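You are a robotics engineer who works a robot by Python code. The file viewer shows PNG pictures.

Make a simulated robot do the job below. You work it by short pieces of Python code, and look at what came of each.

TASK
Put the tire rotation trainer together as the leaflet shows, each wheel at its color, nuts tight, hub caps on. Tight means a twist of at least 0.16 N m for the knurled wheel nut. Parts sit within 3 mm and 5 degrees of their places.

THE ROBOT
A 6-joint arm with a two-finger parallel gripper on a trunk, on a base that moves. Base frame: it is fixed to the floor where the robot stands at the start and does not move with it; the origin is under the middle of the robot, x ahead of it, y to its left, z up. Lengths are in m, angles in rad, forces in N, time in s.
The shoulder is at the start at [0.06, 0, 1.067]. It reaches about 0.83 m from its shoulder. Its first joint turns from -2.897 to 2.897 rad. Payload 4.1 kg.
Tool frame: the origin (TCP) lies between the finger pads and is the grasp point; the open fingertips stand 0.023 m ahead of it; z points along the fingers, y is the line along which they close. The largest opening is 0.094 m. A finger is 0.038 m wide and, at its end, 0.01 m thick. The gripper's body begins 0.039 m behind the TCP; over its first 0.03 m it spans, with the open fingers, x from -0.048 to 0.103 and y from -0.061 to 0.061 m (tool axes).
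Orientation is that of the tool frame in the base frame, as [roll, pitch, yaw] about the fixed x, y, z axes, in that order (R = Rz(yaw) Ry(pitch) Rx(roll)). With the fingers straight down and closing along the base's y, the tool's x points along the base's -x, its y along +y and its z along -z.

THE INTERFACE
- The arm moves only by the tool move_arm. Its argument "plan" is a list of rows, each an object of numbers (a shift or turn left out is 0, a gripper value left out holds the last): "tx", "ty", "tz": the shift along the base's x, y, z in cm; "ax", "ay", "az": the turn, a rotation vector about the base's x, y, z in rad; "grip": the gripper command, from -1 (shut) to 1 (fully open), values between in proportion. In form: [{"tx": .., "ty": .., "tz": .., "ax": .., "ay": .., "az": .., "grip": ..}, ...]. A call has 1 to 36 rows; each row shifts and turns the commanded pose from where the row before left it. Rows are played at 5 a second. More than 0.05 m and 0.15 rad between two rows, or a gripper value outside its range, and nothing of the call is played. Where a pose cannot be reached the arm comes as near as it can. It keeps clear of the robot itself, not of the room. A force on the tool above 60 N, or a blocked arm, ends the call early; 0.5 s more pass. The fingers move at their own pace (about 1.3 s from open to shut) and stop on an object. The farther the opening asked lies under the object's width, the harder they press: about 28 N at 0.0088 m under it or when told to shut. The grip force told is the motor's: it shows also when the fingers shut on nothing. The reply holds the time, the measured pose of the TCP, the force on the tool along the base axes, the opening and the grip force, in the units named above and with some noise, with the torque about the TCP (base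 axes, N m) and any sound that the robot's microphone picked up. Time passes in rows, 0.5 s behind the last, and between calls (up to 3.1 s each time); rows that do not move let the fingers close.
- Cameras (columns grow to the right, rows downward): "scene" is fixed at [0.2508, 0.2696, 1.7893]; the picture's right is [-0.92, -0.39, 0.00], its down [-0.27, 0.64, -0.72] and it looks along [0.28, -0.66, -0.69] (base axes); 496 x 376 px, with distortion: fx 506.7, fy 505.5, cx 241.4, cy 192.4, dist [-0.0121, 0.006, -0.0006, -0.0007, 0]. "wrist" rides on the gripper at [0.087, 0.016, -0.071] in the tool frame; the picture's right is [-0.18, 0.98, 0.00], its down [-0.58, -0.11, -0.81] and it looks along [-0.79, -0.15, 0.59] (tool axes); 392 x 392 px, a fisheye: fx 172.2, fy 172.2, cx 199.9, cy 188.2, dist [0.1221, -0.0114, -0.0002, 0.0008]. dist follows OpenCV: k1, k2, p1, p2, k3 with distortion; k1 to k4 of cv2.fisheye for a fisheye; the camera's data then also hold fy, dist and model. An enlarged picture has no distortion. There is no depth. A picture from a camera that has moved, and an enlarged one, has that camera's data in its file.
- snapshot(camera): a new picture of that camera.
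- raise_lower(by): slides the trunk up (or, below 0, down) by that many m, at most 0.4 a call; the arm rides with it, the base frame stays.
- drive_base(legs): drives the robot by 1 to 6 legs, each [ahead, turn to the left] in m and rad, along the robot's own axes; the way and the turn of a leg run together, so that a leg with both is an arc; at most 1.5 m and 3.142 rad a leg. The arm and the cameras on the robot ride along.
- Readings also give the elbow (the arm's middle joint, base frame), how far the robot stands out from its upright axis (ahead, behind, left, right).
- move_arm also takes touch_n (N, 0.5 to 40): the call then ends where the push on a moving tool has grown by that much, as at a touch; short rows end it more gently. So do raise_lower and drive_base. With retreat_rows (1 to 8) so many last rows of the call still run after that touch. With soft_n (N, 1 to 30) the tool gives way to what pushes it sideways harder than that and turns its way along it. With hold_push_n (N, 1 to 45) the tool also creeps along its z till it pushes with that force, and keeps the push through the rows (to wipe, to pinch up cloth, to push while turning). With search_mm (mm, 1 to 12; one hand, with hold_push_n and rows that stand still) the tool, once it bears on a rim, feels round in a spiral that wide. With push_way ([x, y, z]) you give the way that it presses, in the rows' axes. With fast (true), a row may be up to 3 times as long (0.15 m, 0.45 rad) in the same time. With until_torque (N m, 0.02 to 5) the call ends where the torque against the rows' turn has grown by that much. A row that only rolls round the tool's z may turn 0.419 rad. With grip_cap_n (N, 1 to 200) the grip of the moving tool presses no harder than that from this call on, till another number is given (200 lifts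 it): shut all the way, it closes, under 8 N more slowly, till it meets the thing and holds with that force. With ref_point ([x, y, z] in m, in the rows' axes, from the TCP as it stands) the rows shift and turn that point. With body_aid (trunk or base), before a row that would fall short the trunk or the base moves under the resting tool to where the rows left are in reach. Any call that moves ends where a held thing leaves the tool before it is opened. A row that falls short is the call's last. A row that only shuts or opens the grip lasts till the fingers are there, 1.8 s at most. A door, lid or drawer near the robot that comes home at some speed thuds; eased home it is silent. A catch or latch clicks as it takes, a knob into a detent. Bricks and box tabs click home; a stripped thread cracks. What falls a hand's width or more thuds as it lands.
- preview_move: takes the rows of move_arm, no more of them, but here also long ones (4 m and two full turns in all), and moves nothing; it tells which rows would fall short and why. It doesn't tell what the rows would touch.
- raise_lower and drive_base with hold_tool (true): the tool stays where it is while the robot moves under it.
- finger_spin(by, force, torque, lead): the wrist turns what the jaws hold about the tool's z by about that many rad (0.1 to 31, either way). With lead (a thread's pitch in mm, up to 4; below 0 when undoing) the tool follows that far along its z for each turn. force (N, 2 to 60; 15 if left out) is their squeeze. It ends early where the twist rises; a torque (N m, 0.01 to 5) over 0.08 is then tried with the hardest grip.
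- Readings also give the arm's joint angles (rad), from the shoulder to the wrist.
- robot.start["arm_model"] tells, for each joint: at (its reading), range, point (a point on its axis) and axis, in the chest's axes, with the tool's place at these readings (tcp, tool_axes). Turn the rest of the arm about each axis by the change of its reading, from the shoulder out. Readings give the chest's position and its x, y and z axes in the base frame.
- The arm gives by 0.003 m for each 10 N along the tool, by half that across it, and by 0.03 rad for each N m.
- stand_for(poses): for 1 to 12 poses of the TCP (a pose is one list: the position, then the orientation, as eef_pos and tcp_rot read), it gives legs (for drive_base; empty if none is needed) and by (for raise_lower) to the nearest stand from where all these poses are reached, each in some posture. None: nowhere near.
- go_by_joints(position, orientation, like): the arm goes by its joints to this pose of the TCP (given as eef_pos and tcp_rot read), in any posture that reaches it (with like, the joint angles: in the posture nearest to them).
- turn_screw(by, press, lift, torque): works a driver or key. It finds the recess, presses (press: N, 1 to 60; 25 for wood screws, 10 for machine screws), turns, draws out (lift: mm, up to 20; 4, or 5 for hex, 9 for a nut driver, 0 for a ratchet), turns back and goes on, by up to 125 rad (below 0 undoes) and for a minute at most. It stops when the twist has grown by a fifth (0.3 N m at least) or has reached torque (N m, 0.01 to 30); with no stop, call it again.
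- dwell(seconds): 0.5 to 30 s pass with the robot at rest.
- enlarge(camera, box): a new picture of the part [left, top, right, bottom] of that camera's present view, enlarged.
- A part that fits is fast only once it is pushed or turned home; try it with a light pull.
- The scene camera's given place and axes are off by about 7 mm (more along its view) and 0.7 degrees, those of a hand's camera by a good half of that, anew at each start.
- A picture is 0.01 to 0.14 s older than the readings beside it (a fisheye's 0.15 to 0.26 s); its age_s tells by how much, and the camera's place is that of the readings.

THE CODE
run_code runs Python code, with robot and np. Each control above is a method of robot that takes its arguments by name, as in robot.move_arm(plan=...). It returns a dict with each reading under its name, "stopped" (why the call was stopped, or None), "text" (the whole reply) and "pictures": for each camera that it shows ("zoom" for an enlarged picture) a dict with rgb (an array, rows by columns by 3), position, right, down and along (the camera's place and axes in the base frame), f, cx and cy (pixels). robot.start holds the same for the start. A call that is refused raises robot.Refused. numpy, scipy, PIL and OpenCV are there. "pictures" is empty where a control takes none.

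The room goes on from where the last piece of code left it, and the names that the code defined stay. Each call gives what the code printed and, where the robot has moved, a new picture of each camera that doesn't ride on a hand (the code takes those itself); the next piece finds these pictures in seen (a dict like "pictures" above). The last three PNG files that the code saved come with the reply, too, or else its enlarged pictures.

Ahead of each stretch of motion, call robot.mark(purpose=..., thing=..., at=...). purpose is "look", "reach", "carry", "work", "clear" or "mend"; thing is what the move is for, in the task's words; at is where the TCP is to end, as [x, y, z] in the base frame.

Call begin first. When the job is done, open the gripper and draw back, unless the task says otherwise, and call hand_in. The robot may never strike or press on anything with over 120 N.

Request:
begin()

```text
The code runs in /workdir/runs/start0.
time_s: 0.0
eef_pos: [0.3897, 0.173, 1.178]
tcp_rot: [-3.141, 0.001, 3.141]
ft_force: [-0.2, 0.0, 0.8]
wrist_torque: [-0.01, -0.01, -0.02]
grip_width: 0.094
grasp_force: 0.1
joint angles: [-0.485, -0.007, 0.0, 1.758, 0.0, 1.389, 0.485]
elbow: [0.0916, 0.0141, 1.379]
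trunk travel left (down, up): [-0.497, 0.093]
robot x, y, heading: [-0.0032, -0.0006, 0.006]
stands out: [0.439, 0.255, 0.268, 0.268]
chest position: [-0.0008, -0.0008, 1.0679]
chest axes: [[1.0, 0.0, 0.0], [0.0, 1.0, -0.0001], [0.0, 0.0001, 1.0]]
at 0 s; pictures: scene
```

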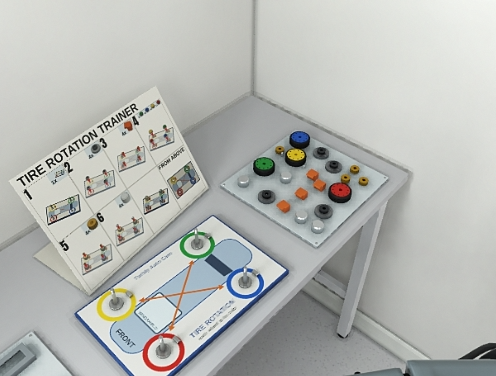

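```python
from PIL import Image
import cv2, json
print({k:(v if k!='pictures' else None) for k,v in robot.start.items()})
def save(p,name):
    Image.fromarray(p['rgb']).save(name)
Z={}
for n,b in dict(leaf=[0,80,220,300],tray=[215,115,395,255],board=[70,205,300,376]).items():
    r=robot.enlarge(camera='scene',box=b)
    Z[n]=r['pictures']['zoom']; save(Z[n],n+'.png')
    print({k:v for k,v in Z[n].items() if k!='rgb'}, Z[n]['rgb'].shape)
```

```text
{'stopped': None, 'text': 'time_s: 0.0\neef_pos: [0.3897, 0.173, 1.178]\ntcp_rot: [-3.141, 0.001, 3.141]\nft_force: [-0.2, 0.0, 0.8]\nwrist_torque: [-0.01, -0.01, -0.02]\ngrip_width: 0.094\ngrasp_force: 0.1\njoint angles: [-0.485, -0.007, 0.0, 1.758, 0.0, 1.389, 0.485]\nelbow: [0.0916, 0.0141, 1.379]\ntrunk travel left (down, up): [-0.497, 0.093]\nrobot x, y, heading: [-0.0032, -0.0006, 0.006]\nstands out: [0.439, 0.255, 0.268, 0.268]\nchest position: [-0.0008, -0.0008, 1.0679]\nchest axes: [[1.0, 0.0, 0.0], [0.0, 1.0, -0.0001], [0.0, 0.0001, 1.0]]', 'time_s': 0.0, 'eef_pos': [0.3897, 0.173, 1.178], 'tcp_rot': [-3.141, 0.001, 3.141], 'ft_force': [-0.2, 0.0, 0.8], 'wrist_torque': [-0.01, -0.01, -0.02], 'grip_width': 0.094, 'grasp_force': 0.1, 'joint angles': [-0.485, -0.007, 0.0, 1.758, 0.0, 1.389, 0.485], 'elbow': [0.0916, 0.0141, 1.379], 'trunk travel left (down, up)': [-0.497, 0.093], 'robot x, y, heading': [-0.0032, -0.0006, 0.006], 'stands out': [0.439, 0.255, 0.268, 0.268], 'chest position': [-0.0008, -0.0008, 1.0679], 'chest axes': [[1.0, 0.0, 0.0], [0.0, 1.0, -0.0001], [0.0, 0.0001, 1.0]], 'pictures': None, 'arm_model': {'at': [-0.48538, -0.00663, 0.0, 1.75824, 0.0, 1.39015, 0.48538], 'range': [[-2.86234, 2.86234], [-1.46608, 2.05949], [0.0, 0.0], [0.03491, 2.56563], [-2.86234, 2.86234], [-2.00713, 2.00713], [-3.00197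, 3.00197]], 'point': [[0.06, -0.0001, -0.1608], [0.06, -0.0001, 0.0001], [0.0595, -0.0004, 0.0937], [0.0902, 0.0158, 0.3125], [0.1898, 0.0683, 0.3287], [0.3891, 0.1734, 0.2876], [0.3891, 0.1734, 0.2176]], 'axis': [[0.0, 0.0001, -1.0], [-0.4665, 0.8845, 0.0001], [0.0, 0.0, 0.0], [-0.4665, 0.8845, 0.0001], [0.8701, 0.4589, -0.1798], [-0.4665, 0.8845, 0.0], [0.0, 0.0, -1.0]], 'slides': [False, False, False, False, False, False, False], 'tcp': [0.3891, 0.1734, 0.1106], 'tool_axes': [[-1.0, 0.0, 0.0], [0.0, 1.0, 0.0], [0.0, 0.0, -1.0]]}}
{'position': array([0.2508, 0.2696, 1.7893]), 'right': array([-0.9199, -0.3921,  0.    ]), 'down': array([-0.2711,  0.636 , -0.7225]), 'along': array([ 0.2833, -0.6647, -0.6913]), 'f': 860.2, 'cx': 438.7, 'cy': 191.5, 'age_s': 0.117} (375, 496, 3)
{'position': array([0.2508, 0.2696, 1.7893]), 'right': array([-0.9199, -0.3921,  0.    ]), 'down': array([-0.2711,  0.636 , -0.7225]), 'along': array([ 0.2833, -0.6647, -0.6913]), 'f': 1352.4, 'cx': 77.8, 'cy': 207.3, 'age_s': 0.117} (375, 496, 3)
{'position': array([0.2508, 0.2696, 1.7893]), 'right': array([-0.9199, -0.3921,  0.    ]), 'down': array([-0.2711,  0.636 , -0.7225]), 'along': array([ 0.2833, -0.6647, -0.6913]), 'f': 1090.2, 'cx': 369.4, 'cy': -24.7, 'age_s': 0.117} (375, 496, 3)
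at 0 s; pictures: leaf.png, tray.png, board.png
```

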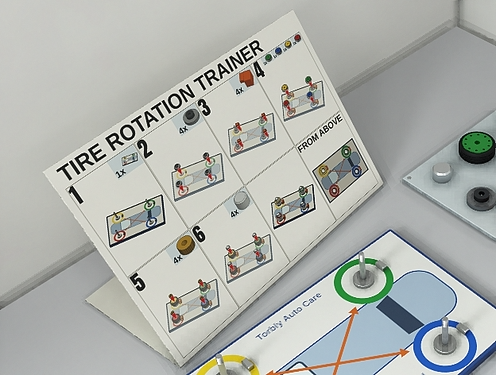

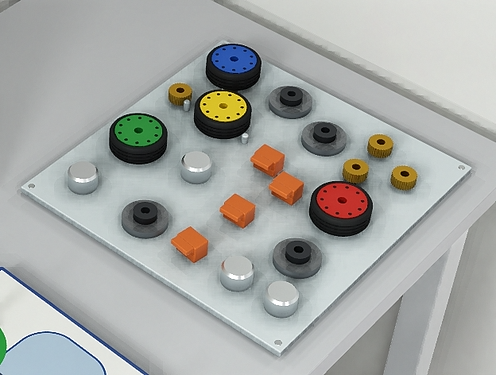

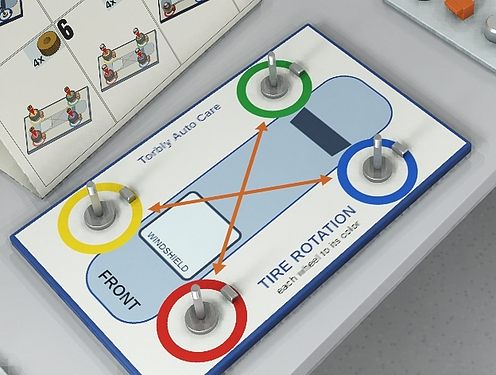

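```python
def zoom(b,name=None,cam='scene',up=2):
    r=robot.enlarge(camera=cam,box=[int(x) for x in b])
    p=r['pictures']['zoom']
    if name:
        im=Image.fromarray(p['rgb']); im=im.resize((im.width*up,im.height*up),Image.LANCZOS); im.save(name)
    return p
a=zoom([20,150,120,230],'l1.png')
b=zoom([85,95,185,180],'l2.png')
c=zoom([50,190,160,280],'l3.png')
```

```text
at 0 s; pictures: l1.png, l2.png, l3.png
```

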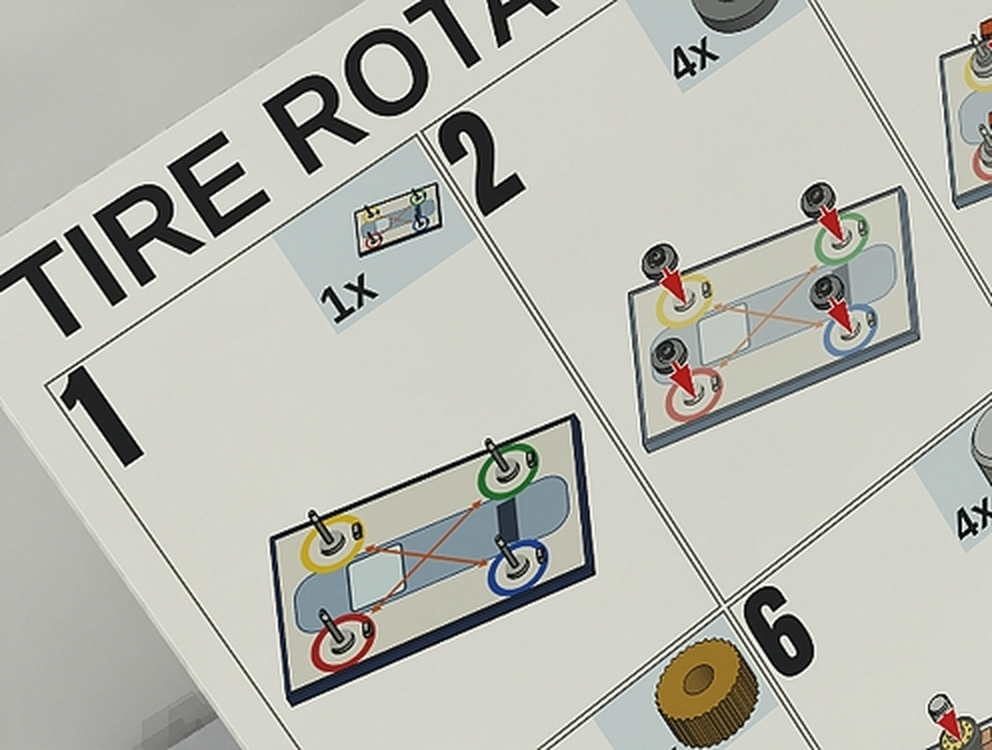

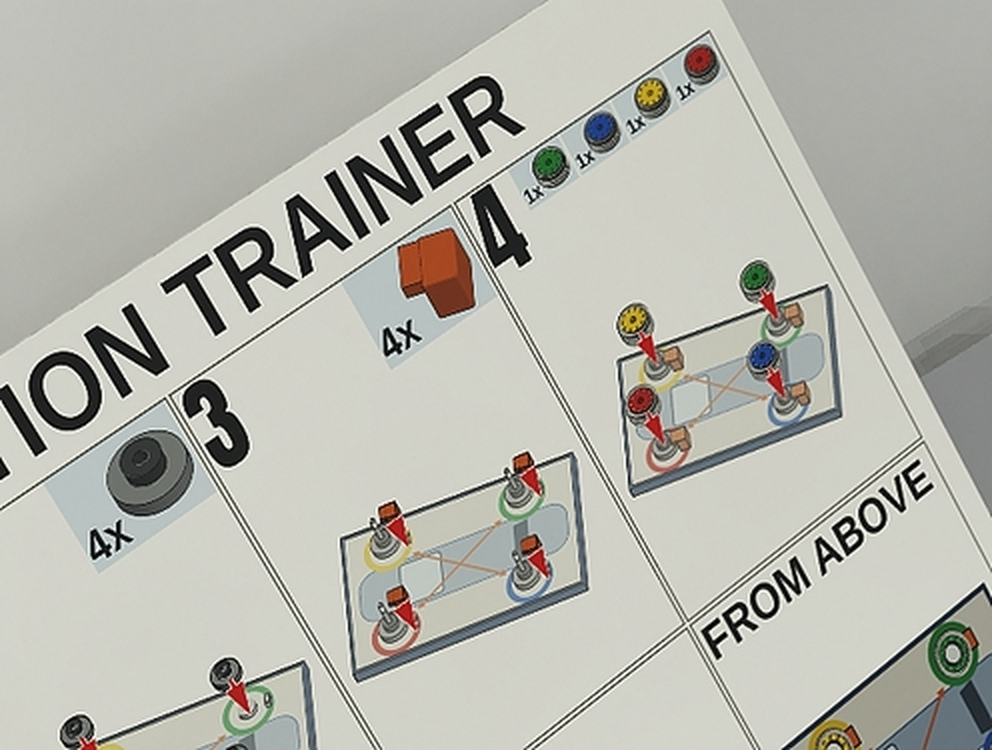

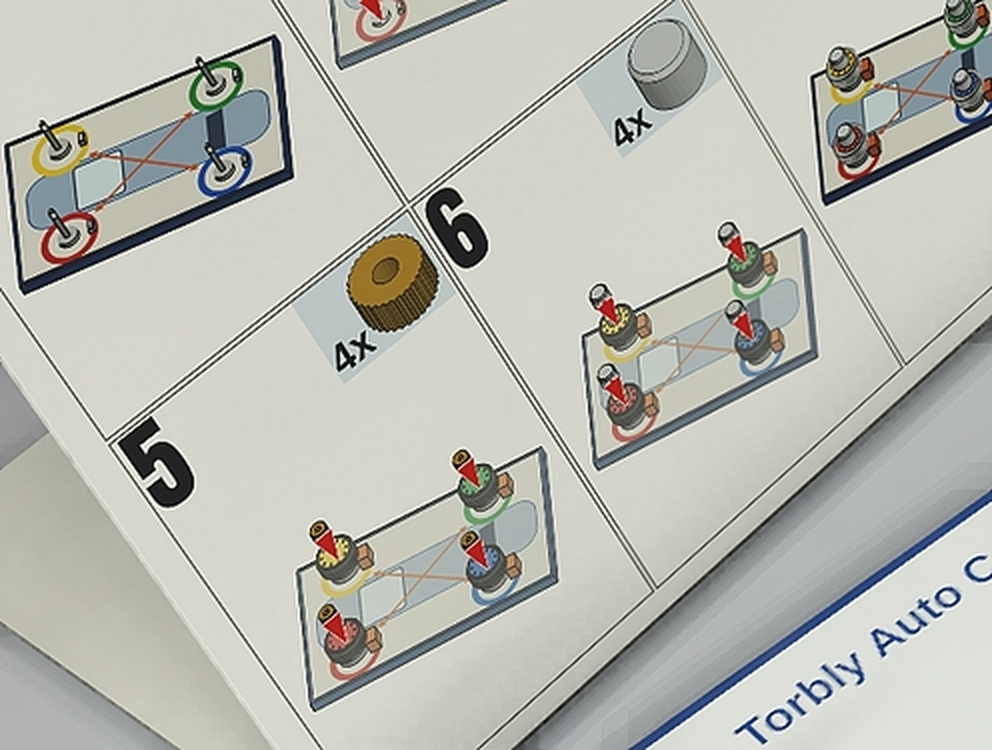

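```python
a=zoom([130,155,210,217],'l1.png')
b=zoom([105,110,165,175],'l2.png')
c=zoom([135,170,180,220],'l3.png')
```

```text
at 0 s; pictures: l1.png, l2.png, l3.png
```

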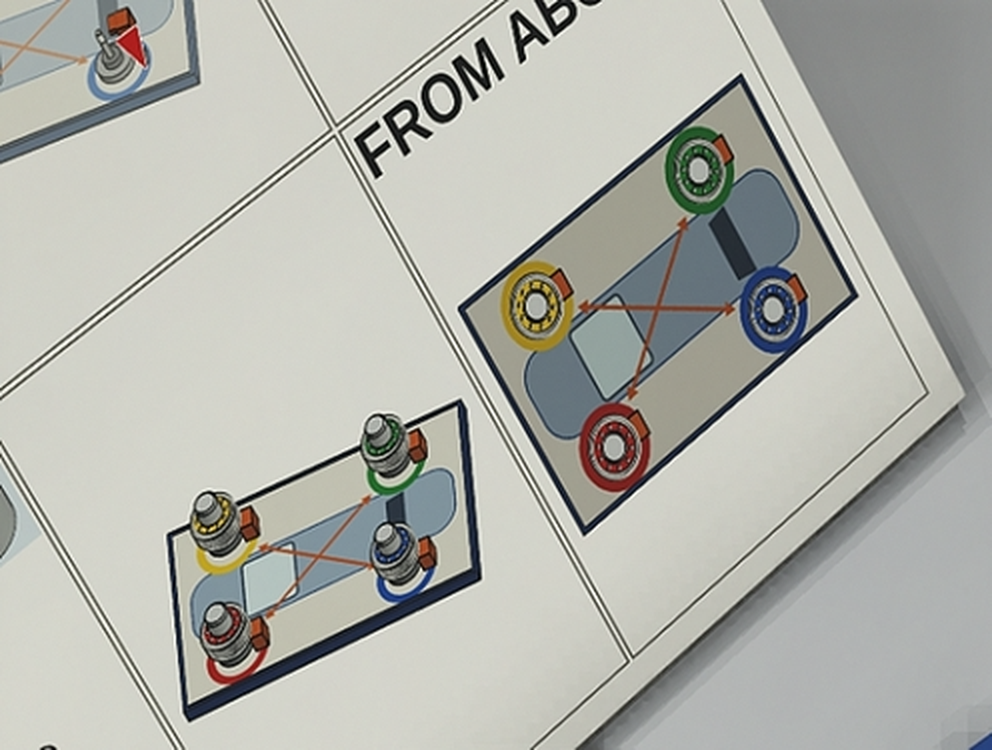

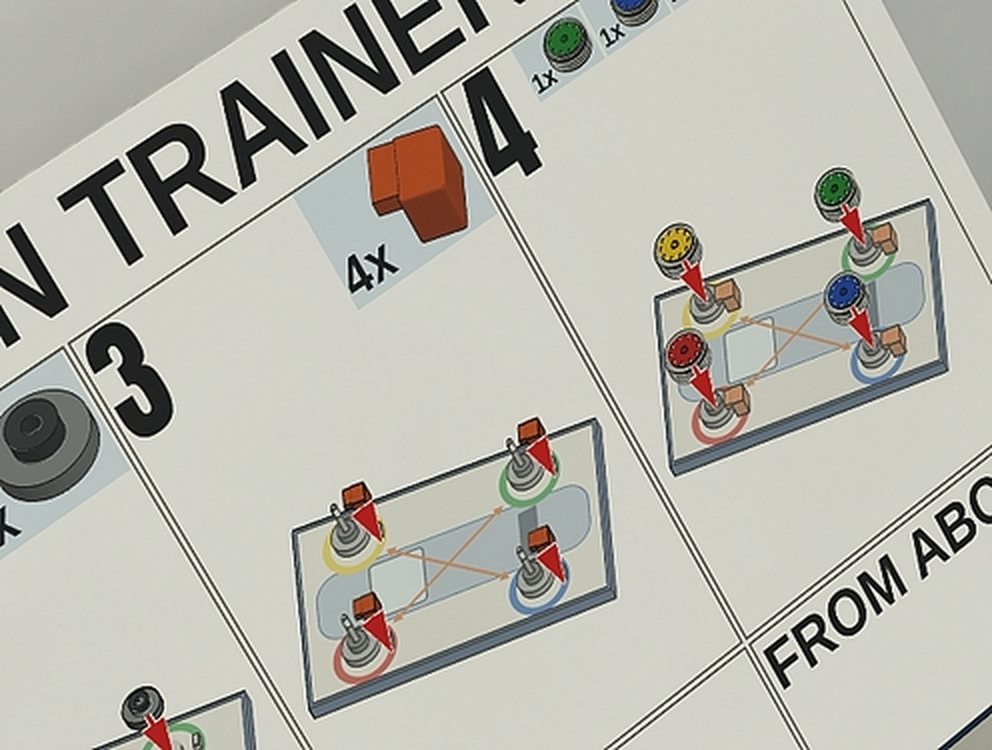

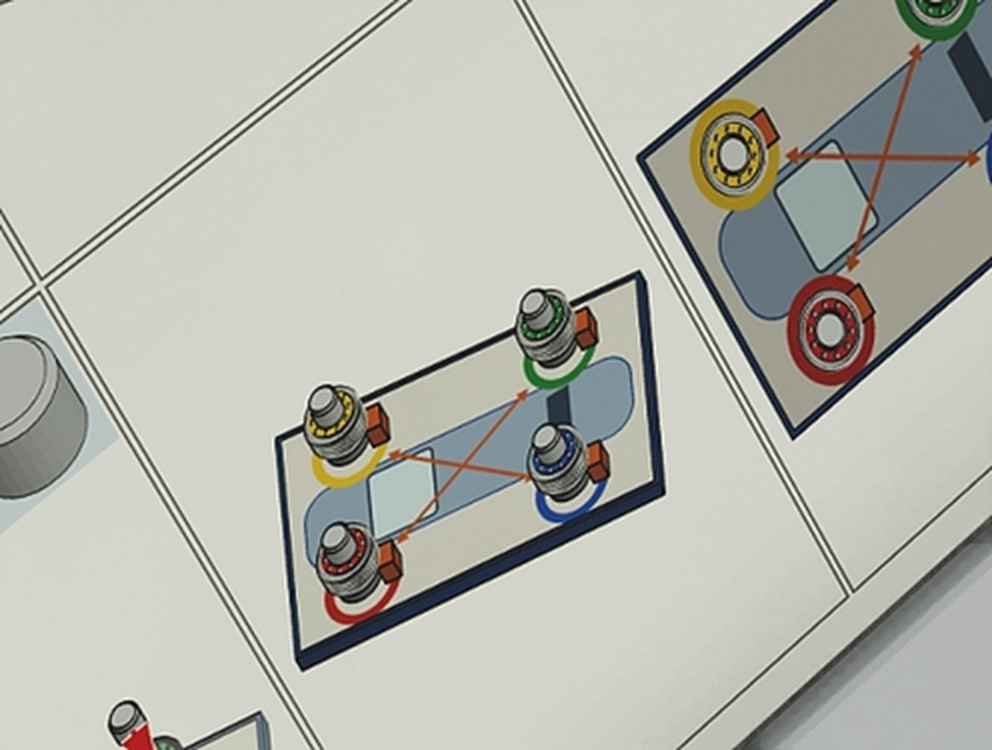

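```python
a=zoom([165,220,235,275],'l1.png')
b=zoom([260,160,340,222],'l2.png')
c=zoom([245,125,325,187],'l3.png')
```

```text
at 0 s; pictures: l1.png, l2.png, l3.png
```

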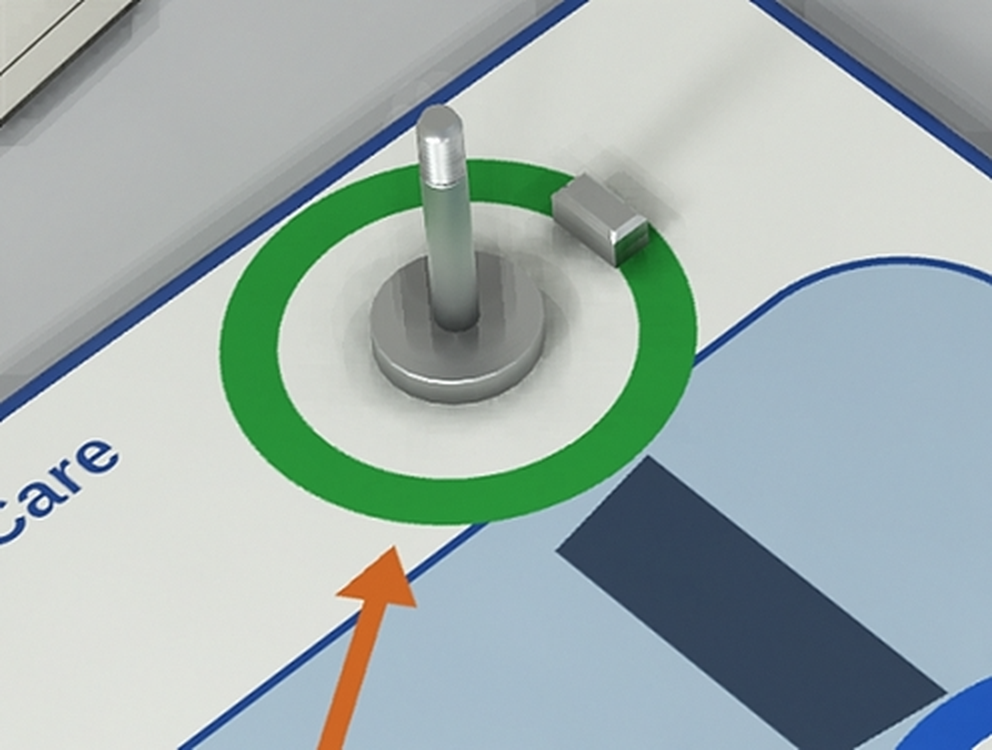

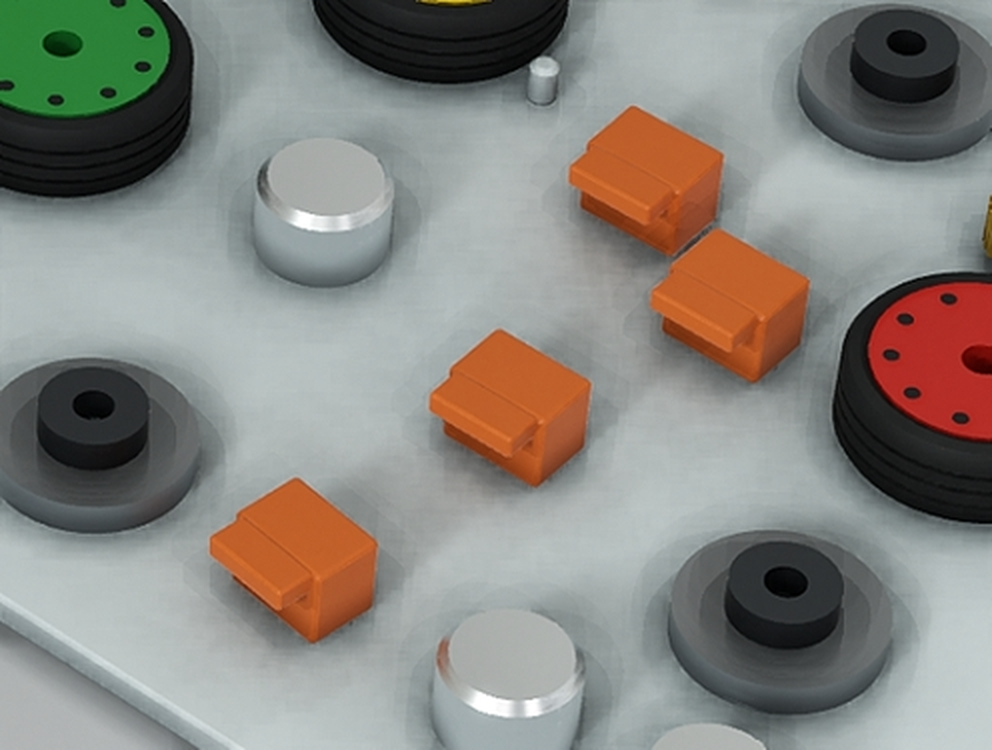

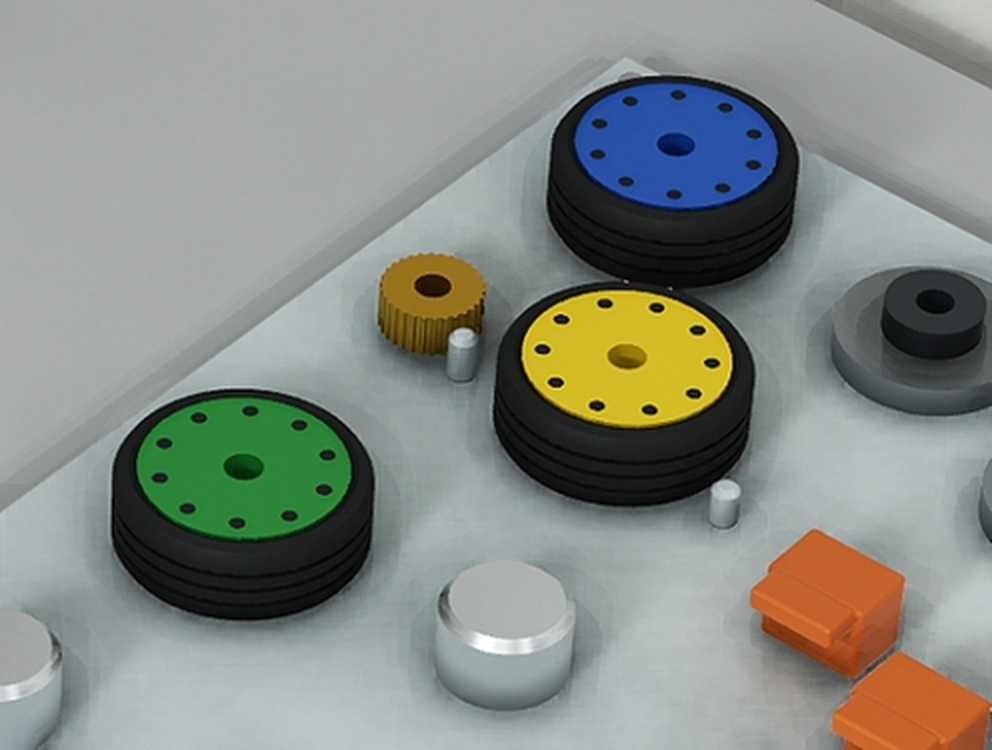

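```python
r=robot.snapshot(camera='wrist')
W0=r['pictures']['wrist']
print({k:v for k,v in W0.items() if k!='rgb'})
Image.fromarray(W0['rgb']).resize((980,980),Image.LANCZOS).save('l1.png')
b=zoom([265,135,315,173],'l2.png')
c=zoom([310,155,380,210],'l3.png')
S0=robot.start['pictures']['scene']; print({k:v for k,v in S0.items() if k!='rgb'})
```

```text
{'position': array([0.3028, 0.1896, 1.2481]), 'right': array([ 1.844e-01,  9.828e-01, -3.000e-04]), 'down': array([ 0.581 , -0.1087,  0.8066]), 'along': array([ 0.7927, -0.1489, -0.5911]), 'f': 172.2, 'cx': 199.9, 'cy': 188.2, 'fy': 172.2, 'dist': array([ 0.1221, -0.0114, -0.0002,  0.0008]), 'model': 'fisheye', 'age_s': 0.187}
{'position': array([0.2508, 0.2696, 1.7893]), 'right': array([-0.9199, -0.3921,  0.    ]), 'down': array([-0.2711,  0.636 , -0.7225]), 'along': array([ 0.2833, -0.6647, -0.6913]), 'f': 506.7, 'cx': 241.4, 'cy': 192.4, 'fy': 505.5, 'dist': array([-0.0121,  0.006 , -0.0006, -0.0007,  0.    ]), 'model': 'radial', 'age_s': 0.117}
at 0 s; pictures: l1.png, l2.png, l3.png
```

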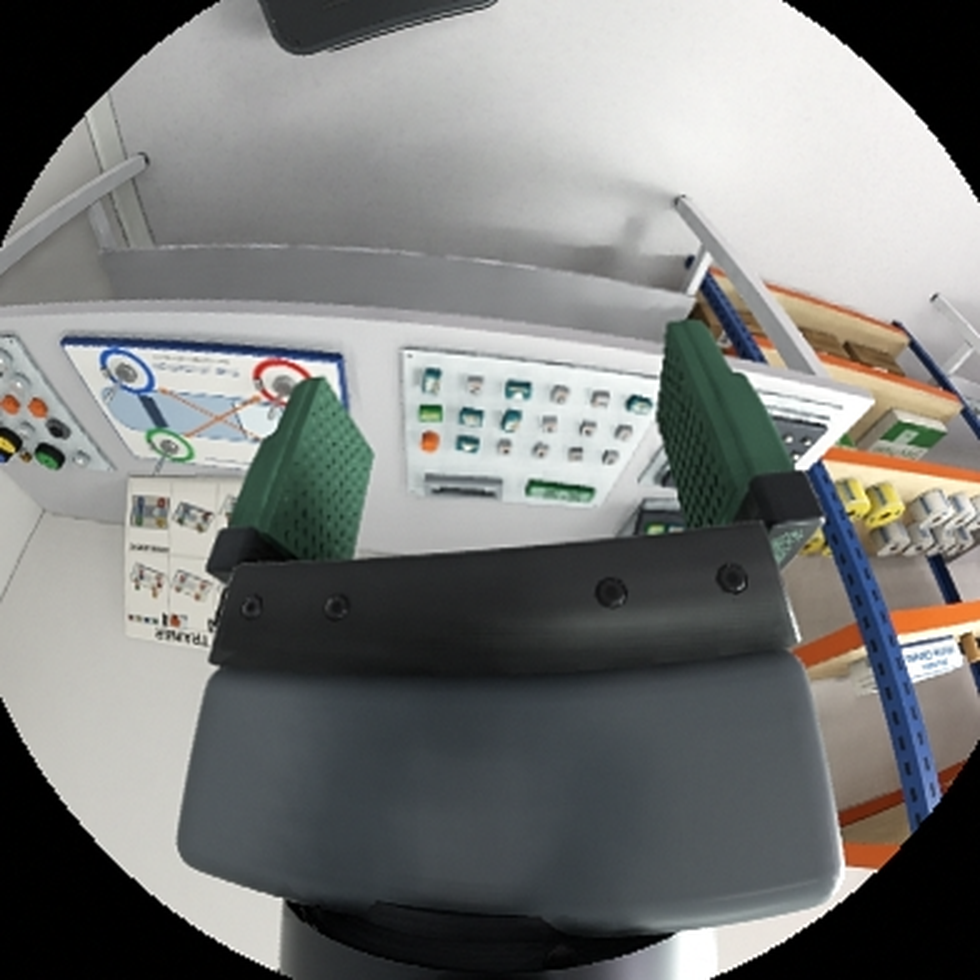

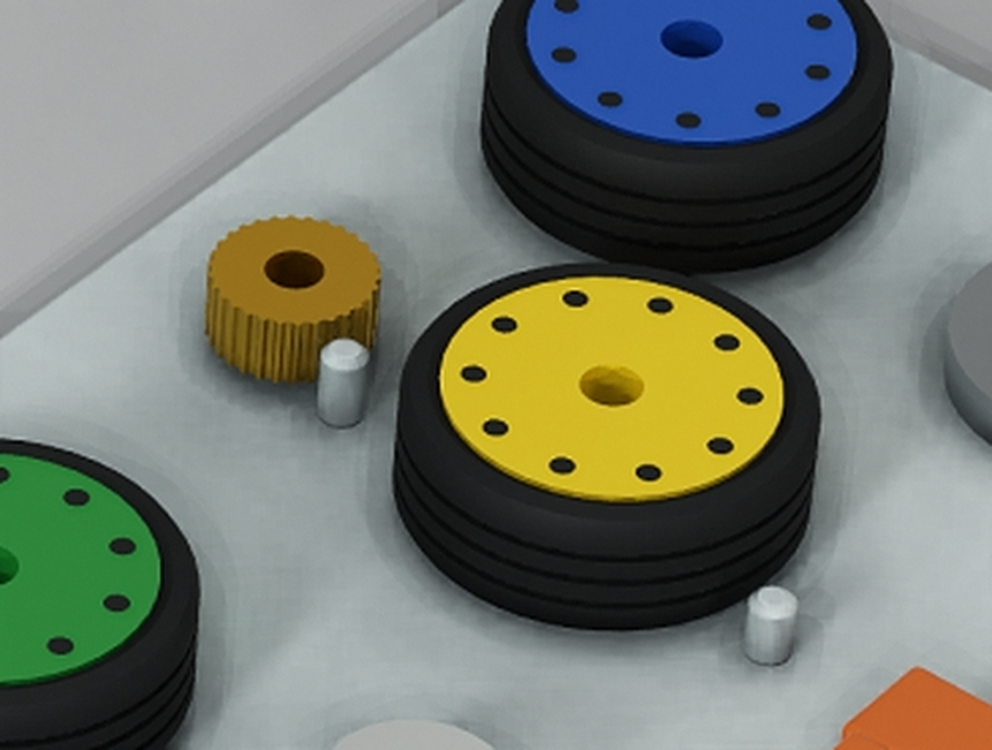

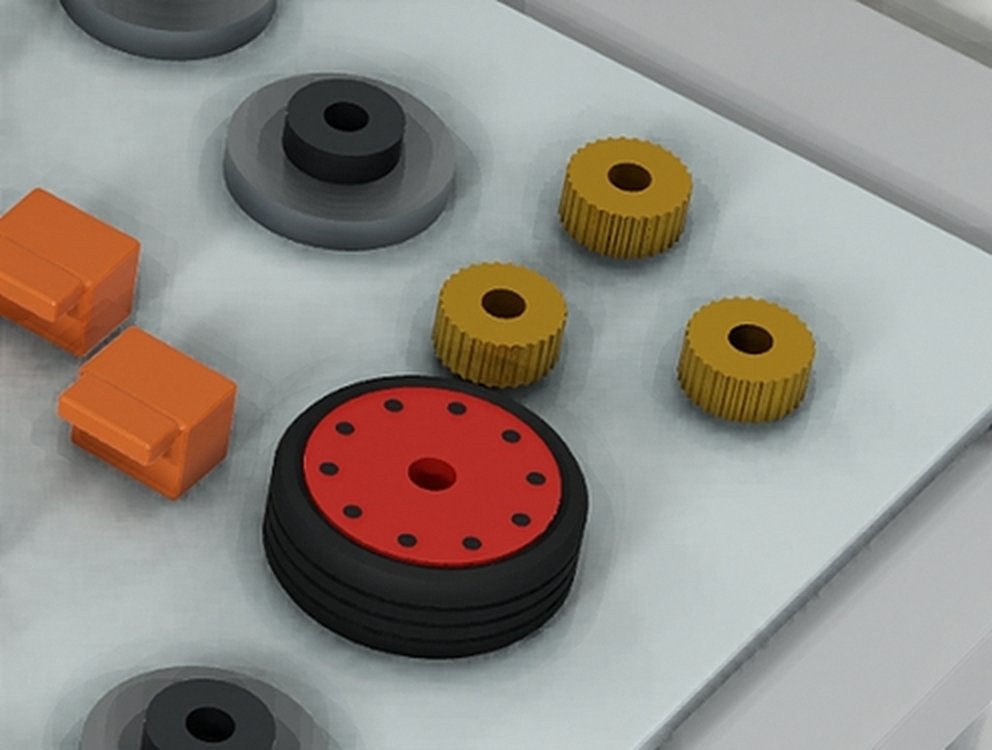

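```python
Wa=zoom([20,125,140,200],'l1.png',cam='wrist')
Wb=zoom([0,120,60,200],'l2.png',cam='wrist')
Sb=zoom([70,205,300,376],'l3.png')
for p in (Wa,Wb): print({k:v for k,v in p.items() if k!='rgb'},p['rgb'].shape)
```

```text
{'position': array([0.3028, 0.1896, 1.2481]), 'right': array([ 1.844e-01,  9.828e-01, -3.000e-04]), 'down': array([ 0.581 , -0.1087,  0.8066]), 'along': array([ 0.7927, -0.1489, -0.5911]), 'f': 355.6, 'cx': 518.8, 'cy': 270.7, 'age_s': 0.187} (392, 392, 3)
{'position': array([0.3028, 0.1896, 1.2481]), 'right': array([ 1.844e-01,  9.828e-01, -3.000e-04]), 'down': array([ 0.581 , -0.1087,  0.8066]), 'along': array([ 0.7927, -0.1489, -0.5911]), 'f': 465.3, 'cx': 835.9, 'cy': 315.2, 'age_s': 0.187} (392, 392, 3)
at 0 s; pictures: l1.png, l2.png, l3.png
```

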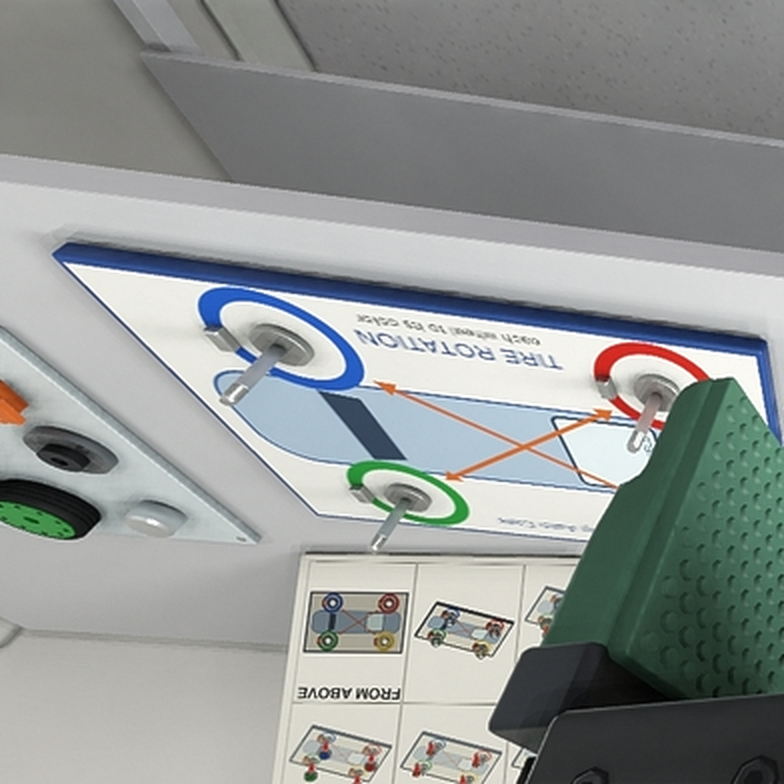

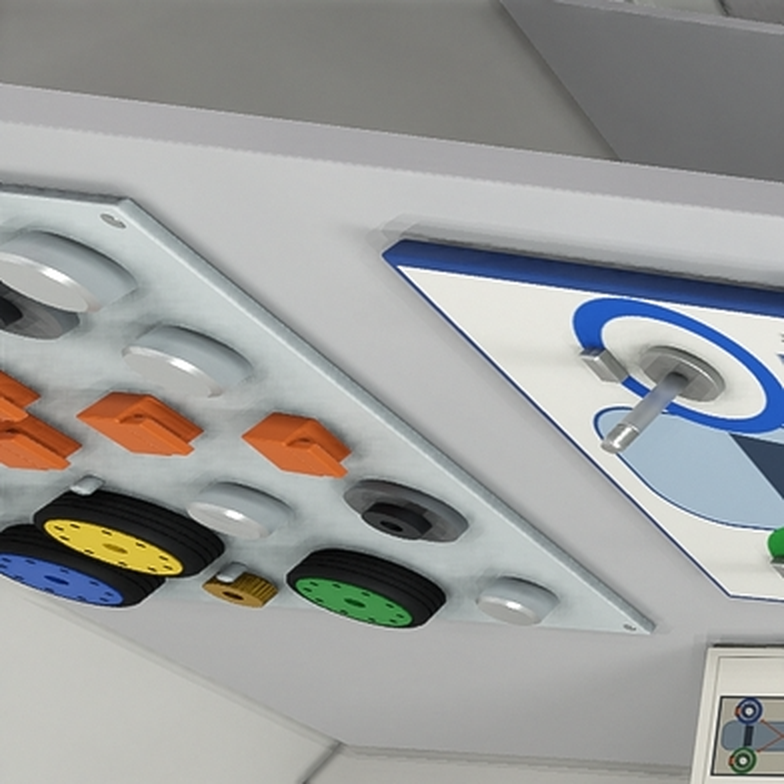

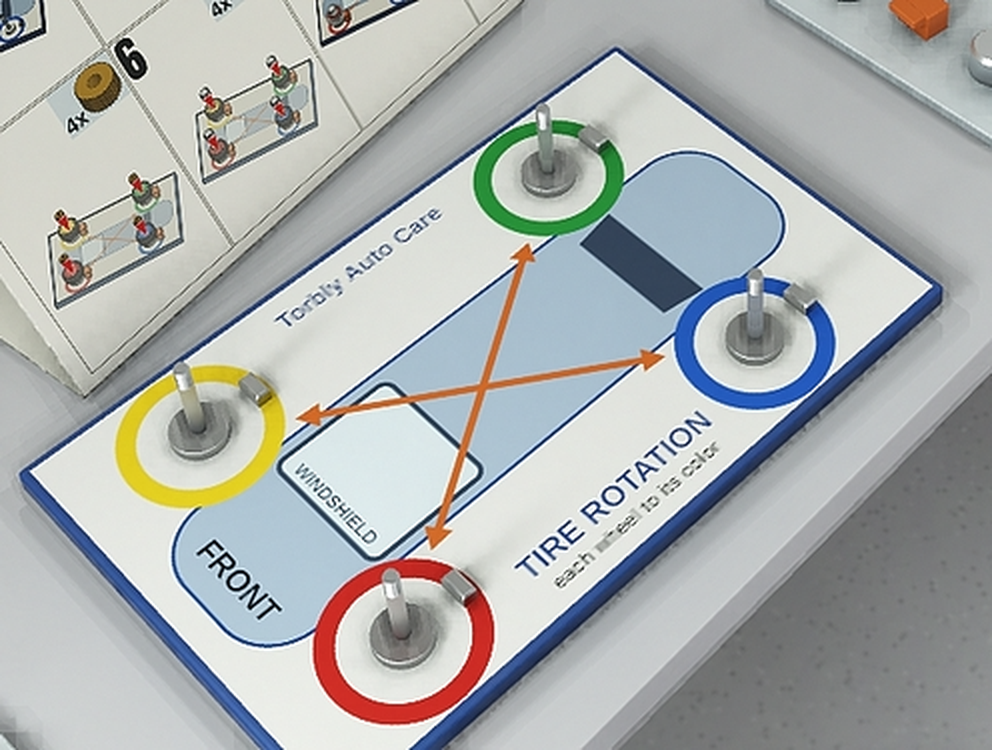

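```python
from scipy.spatial.transform import Rotation as Rot
from scipy.optimize import least_squares
np.set_printoptions(precision=4,suppress=True,linewidth=160)
def ray(p,u,v,up=1):
    u=(u+0.5)/up-0.5; v=(v+0.5)/up-0.5
    if p.get('model')=='fisheye':
        K=np.array([[p['f'],0,p['cx']],[0,p['fy'],p['cy']],[0,0,1]])
        x,y=cv2.fisheye.undistortPoints(np.array([[[u,v]]],float),K,np.array(p['dist'],float))[0,0]
    elif p.get('model')=='radial':
        K=np.array([[p['f'],0,p['cx']],[0,p['fy'],p['cy']],[0,0,1]])
        x,y=cv2.undistortPoints(np.array([[[u,v]]],float),K,np.array(p['dist'],float))[0,0]
    else:
        x=(u-p['cx'])/p['f']; y=(v-p['cy'])/p['f']
    d=x*np.array(p['right'])+y*np.array(p['down'])+np.array(p['along'])
    return np.array(p['position'],float), d/np.linalg.norm(d)
def tri(rays):
    A=np.zeros((3,3));b=np.zeros(3)
    for o,d in rays:
        M=np.eye(3)-np.outer(d,d);A+=M;b+=M@o
    x=np.linalg.solve(A,b)
    return x,[np.linalg.norm(np.cross(x-o,d)) for o,d in rays]
def onz(r,z):
    o,d=r; return o+d*(z-o[2])/d[2]
pts=dict(bt=((374,383),(664,356)),gt=((445,479),(530,243)),rt=((613,412),(432,550)),x=((525,447),(484,386)),cb=((53,255),(942,286)),cg=((316,516),(615,47)),
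 sb=((224,403),(755,270)),sg=((374,549),(543,104)),sr=((634,448),(391,571)))
for k,(a,b) in pts.items():
    print(k,*tri([ray(Wa,*a,2),ray(Sb,*b,2)]))
T=Z['tray']
pts=dict(h1=((112,220),(278,342)),h2=((629,627),(31,186)),gw=((355,603),(137,130)),yw=((115,548),(222,106)),bw=((57,580),(233,59)),nut=((234,595),(180,90)),disc=((386,521),(145,210)))
for k,(a,b) in pts.items():
    print(k,*tri([ray(Wb,*a,2),ray(T,*b,1)]))
```

```text
bt [ 0.5465 -0.3269  0.8659] [np.float64(0.00048551560095084996), np.float64(0.00048551560095086205)]
gt [ 0.6445 -0.3674  0.8634] [np.float64(0.0003624134487971843), np.float64(0.00036241344879735444)]
rt [ 0.6024 -0.1824  0.8647] [np.float64(0.00026386863200267193), np.float64(0.00026386863200255863)]
x [ 0.6247 -0.2765  0.862 ] [np.float64(0.00013930286667486125), np.float64(0.00013930286667482642)]
cb [ 0.4307 -0.4275  0.8625] [np.float64(0.00043897018783954433), np.float64(0.0004389701878395486)]
cg [ 0.6642 -0.5159  0.8651] [np.float64(0.0005730169150328113), np.float64(0.0005730169150328791)]
sb [ 0.5077 -0.3558  0.9222] [np.float64(0.0010239590021079467), np.float64(0.0010239590021077912)]
sg [ 0.6593 -0.4185  0.9162] [np.float64(0.00012549087141320537), np.float64(0.00012549087141299435)]
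sr [ 0.595  -0.1414  0.9148] [np.float64(0.00023981010025340974), np.float64(0.0002398101002532223)]
h1 [ 0.3977 -0.5385  0.8539] [np.float64(0.000349154439339007), np.float64(0.000349154439339056)]
h2 [ 0.6902 -0.6401  0.8538] [np.float64(0.00010667645036348595), np.float64(0.00010667645036351553)]
gw [ 0.6137 -0.7389  0.8766] [np.float64(0.00015257783186392072), np.float64(0.00015257783186380187)]
yw [ 0.5452 -0.8105  0.8767] [np.float64(2.1807192625670056e-05), np.float64(2.180719262575197e-05)]
bw [ 0.5605 -0.8927  0.8766] [np.float64(0.0003407685759796125), np.float64(0.000340768575979565)]
nut [ 0.5995 -0.8296  0.8672] [np.float64(0.0006107140728859894), np.float64(0.0006107140728858931)]
disc [ 0.5647 -0.6395  0.8675] [np.float64(0.0015542594310100552), np.float64(0.0015542594310103213)]
at 0 s; pictures: none, as the robot has not moved
```

```python
Sc=zoom([250,130,496,376],'l1.png')
Image.fromarray(S0['rgb']).resize((1488,1128),Image.LANCZOS).save('l2.png')
Wc=zoom([60,0,260,130],'l3.png',cam='wrist')
import inspect
print([m for m in dir(robot) if not m.startswith('_')])
```

```text
['Refused', 'start']
at 0 s; pictures: l1.png, l2.png, l3.png
```

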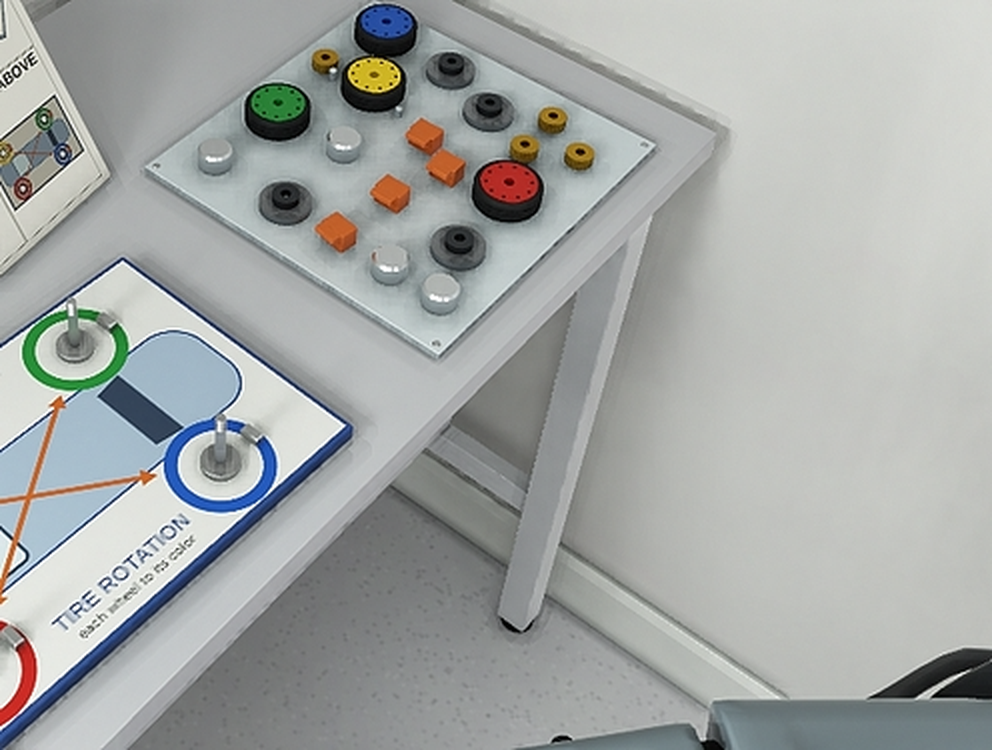

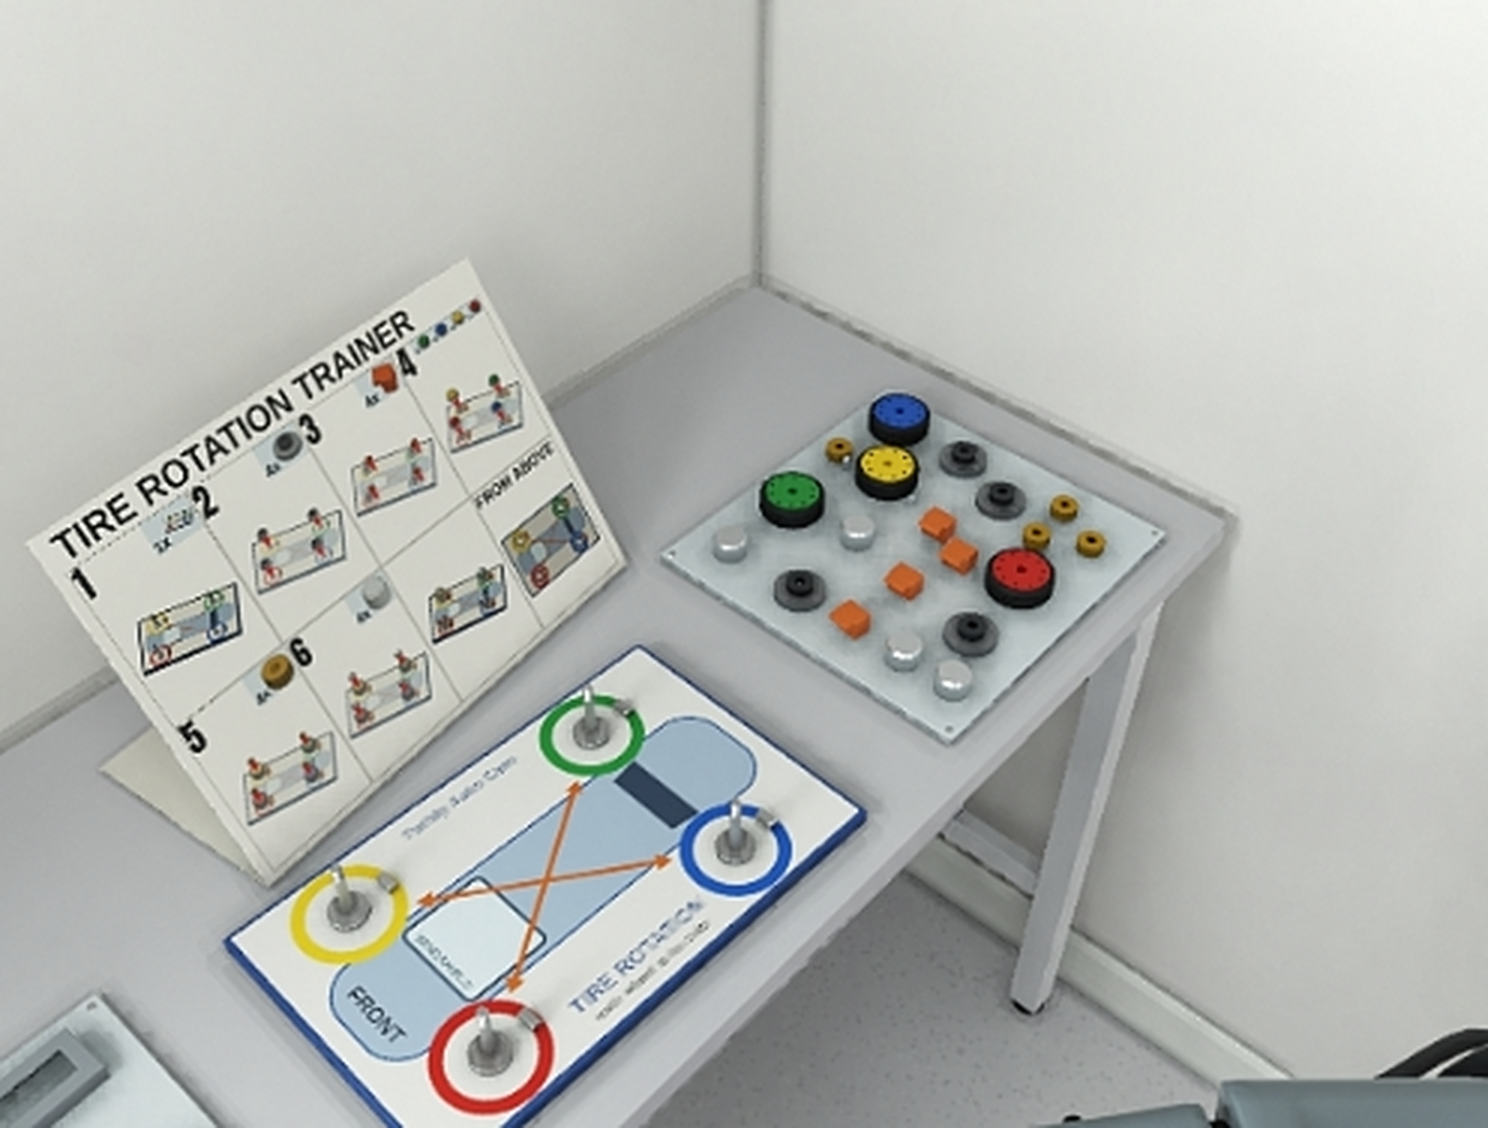

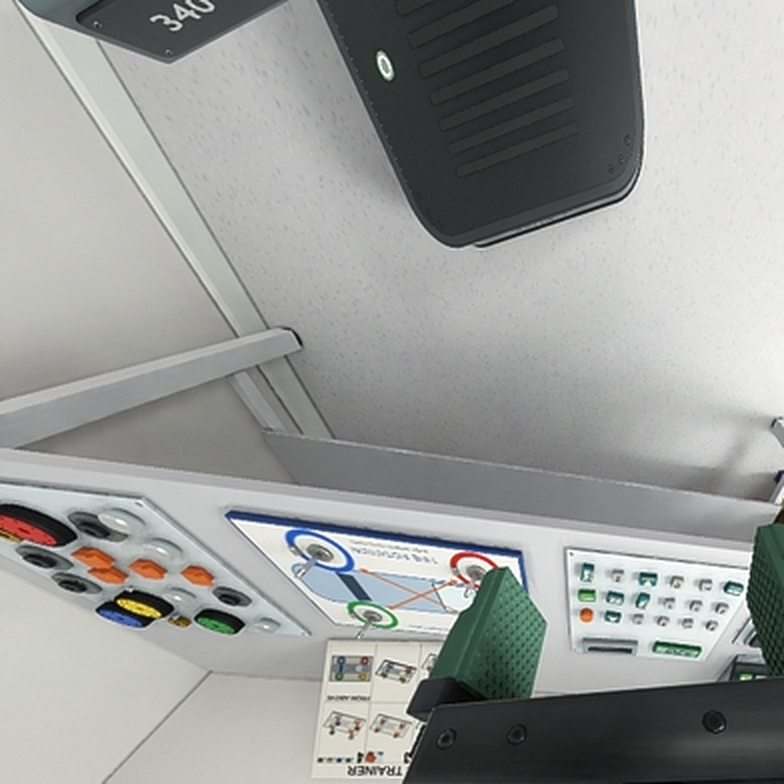

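```python
th=np.radians(-22.3)
Nn=np.array([np.cos(th),np.sin(th),0]); Tt=np.array([-np.sin(th),np.cos(th),0])
def nt(p): p=np.array(p); return np.array([p@Nn,p@Tt,p[2]])
def xy(n,t,z=0): return n*Nn+t*Tt+np.array([0,0,z])
for k,(u,v,z) in dict(corner=(1225,520,.85),edge1=(610,1128,.85),backc=(760,287,.85),foot=(1027,1008,0),leafBL=(268,885,.85),leafBR=(627,568,.85),skirt=(1150,1075,0),
    bY=(224,941,.863),bG=(640,646,.863),bB=(865,812,.863),tr1=(660,556,.854),tr2=(948,738,.854),tr3=(1166,536,.854)).items():
    print(k,nt(onz(ray(S0,u,v,3),z)))
print('foot',*tri([ray(Wc,295,338,2),ray(Sc,515,626,2)]))
x,e=tri([ray(Wc,261,431,2),ray(Sc,440,432,2)]);print('shelf?',nt(x),e)
x,e=tri([ray(Wc,312,777,2),ray(S0,468,259,3)]);print('leafTR',nt(x),e)
x,e=tri([ray(Wc,327,641,2),ray(S0,627,568,3)]);print('leafBR',nt(x),e)
x,e=tri([ray(Wc,233,376,2),ray(Sc,520,505,2)]);print('rail',nt(x),e)
for z in (0.1,0.2,0.25,0.3): print(z,nt(onz(ray(Wc,261,431,2),z)), 'base',onz(ray(Wc,455,246,2),z),onz(ray(Wc,635,190,2),z))
for z in (0.7,0.8,0.9): print(z,'mount',onz(ray(Wc,170,62,2),z))
```

```text
corner [ 0.557  -0.7321  0.85  ]
edge1 [0.5126 0.0717 0.85  ]
backc [ 1.1374 -0.7044  0.85  ]
foot [ 0.5983 -0.6757  0.    ]
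leafBL [0.8317 0.1262 0.85  ]
leafBR [ 0.9001 -0.2914  0.85  ]
skirt [ 0.4297 -0.7102  0.    ]
bY [0.8029 0.1774 0.863 ]
bG [ 0.8104 -0.2262  0.863 ]
bB [ 0.561  -0.2301  0.863 ]
tr1 [ 0.8877 -0.3205  0.854 ]
tr2 [ 0.5677 -0.3387  0.854 ]
tr3 [ 0.5813 -0.6695  0.854 ]
foot [ 0.299  -0.8558 -0.0046] [np.float64(0.0017652398731213344), np.float64(0.0017652398731214027)]
shelf? [ 0.7229 -0.6244  0.3406] [np.float64(0.0032145377747938514), np.float64(0.003214537774793798)]
leafTR [ 1.0527 -0.2671  1.1142] [np.float64(0.0010118064070822267), np.float64(0.0010118064070822226)]
leafBR [ 0.8908 -0.2846  0.8608] [np.float64(0.0007446710503460451), np.float64(0.0007446710503462873)]
rail [ 0.6067 -0.622   0.3185] [np.float64(0.0016356712412174462), np.float64(0.0016356712412173796)]
0.1 [ 0.8554 -0.8682  0.1   ] base [ 0.2449 -0.2304  0.1   ] [0.2512 0.1987 0.1   ]
0.2 [ 0.799  -0.7673  0.2   ] base [ 0.25   -0.1938  0.2   ] [0.2557 0.1979 0.2   ]
0.25 [ 0.7709 -0.7168  0.25  ] base [ 0.2525 -0.1755  0.25  ] [0.258  0.1975 0.25  ]
0.3 [ 0.7427 -0.6664  0.3   ] base [ 0.255  -0.1572  0.3   ] [0.2602 0.1971 0.3   ]
0.7 mount [ 0.1444 -0.188   0.7   ]
0.8 mount [ 0.1733 -0.1191  0.8   ]
0.9 mount [ 0.2022 -0.0502  0.9   ]
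at 0 s; pictures: none, as the robot has not moved
```

```python
for i in range(6):
    r=robot.snapshot(camera='wrist')
    p=r['pictures']['wrist']
    print({k:r[k] for k in r if k not in('pictures','text')},p['position'],p['along'])
print(r['text'])
Wd=zoom([20,0,372,20],'l1.png',cam='wrist')
print({k:v for k,v in Wd.items() if k!='rgb'})
```

```text
{'stopped': None, 'taken': ''} [0.3028 0.1896 1.2481] [ 0.7927 -0.1489 -0.5911]
{'stopped': None, 'taken': ''} [0.3028 0.1896 1.2481] [ 0.7927 -0.1489 -0.5911]
{'stopped': None, 'taken': ''} [0.3028 0.1896 1.2481] [ 0.7927 -0.1489 -0.5911]
{'stopped': None, 'taken': ''} [0.3028 0.1896 1.2481] [ 0.7927 -0.1489 -0.5911]
{'stopped': None, 'taken': ''} [0.3028 0.1896 1.2481] [ 0.7927 -0.1489 -0.5911]
{'stopped': None, 'taken': ''} [0.3028 0.1896 1.2481] [ 0.7927 -0.1489 -0.5911]
taken
{'position': array([0.3028, 0.1896, 1.2481]), 'right': array([ 0.1844,  0.9828, -0.0003]), 'down': array([ 0.581 , -0.1087,  0.8066]), 'along': array([ 0.7927, -0.1489, -0.5911]), 'f': 91.4, 'cx': 195.8, 'cy': 195.8, 'age_s': 0.187}
at 0 s; pictures: l1.png
```

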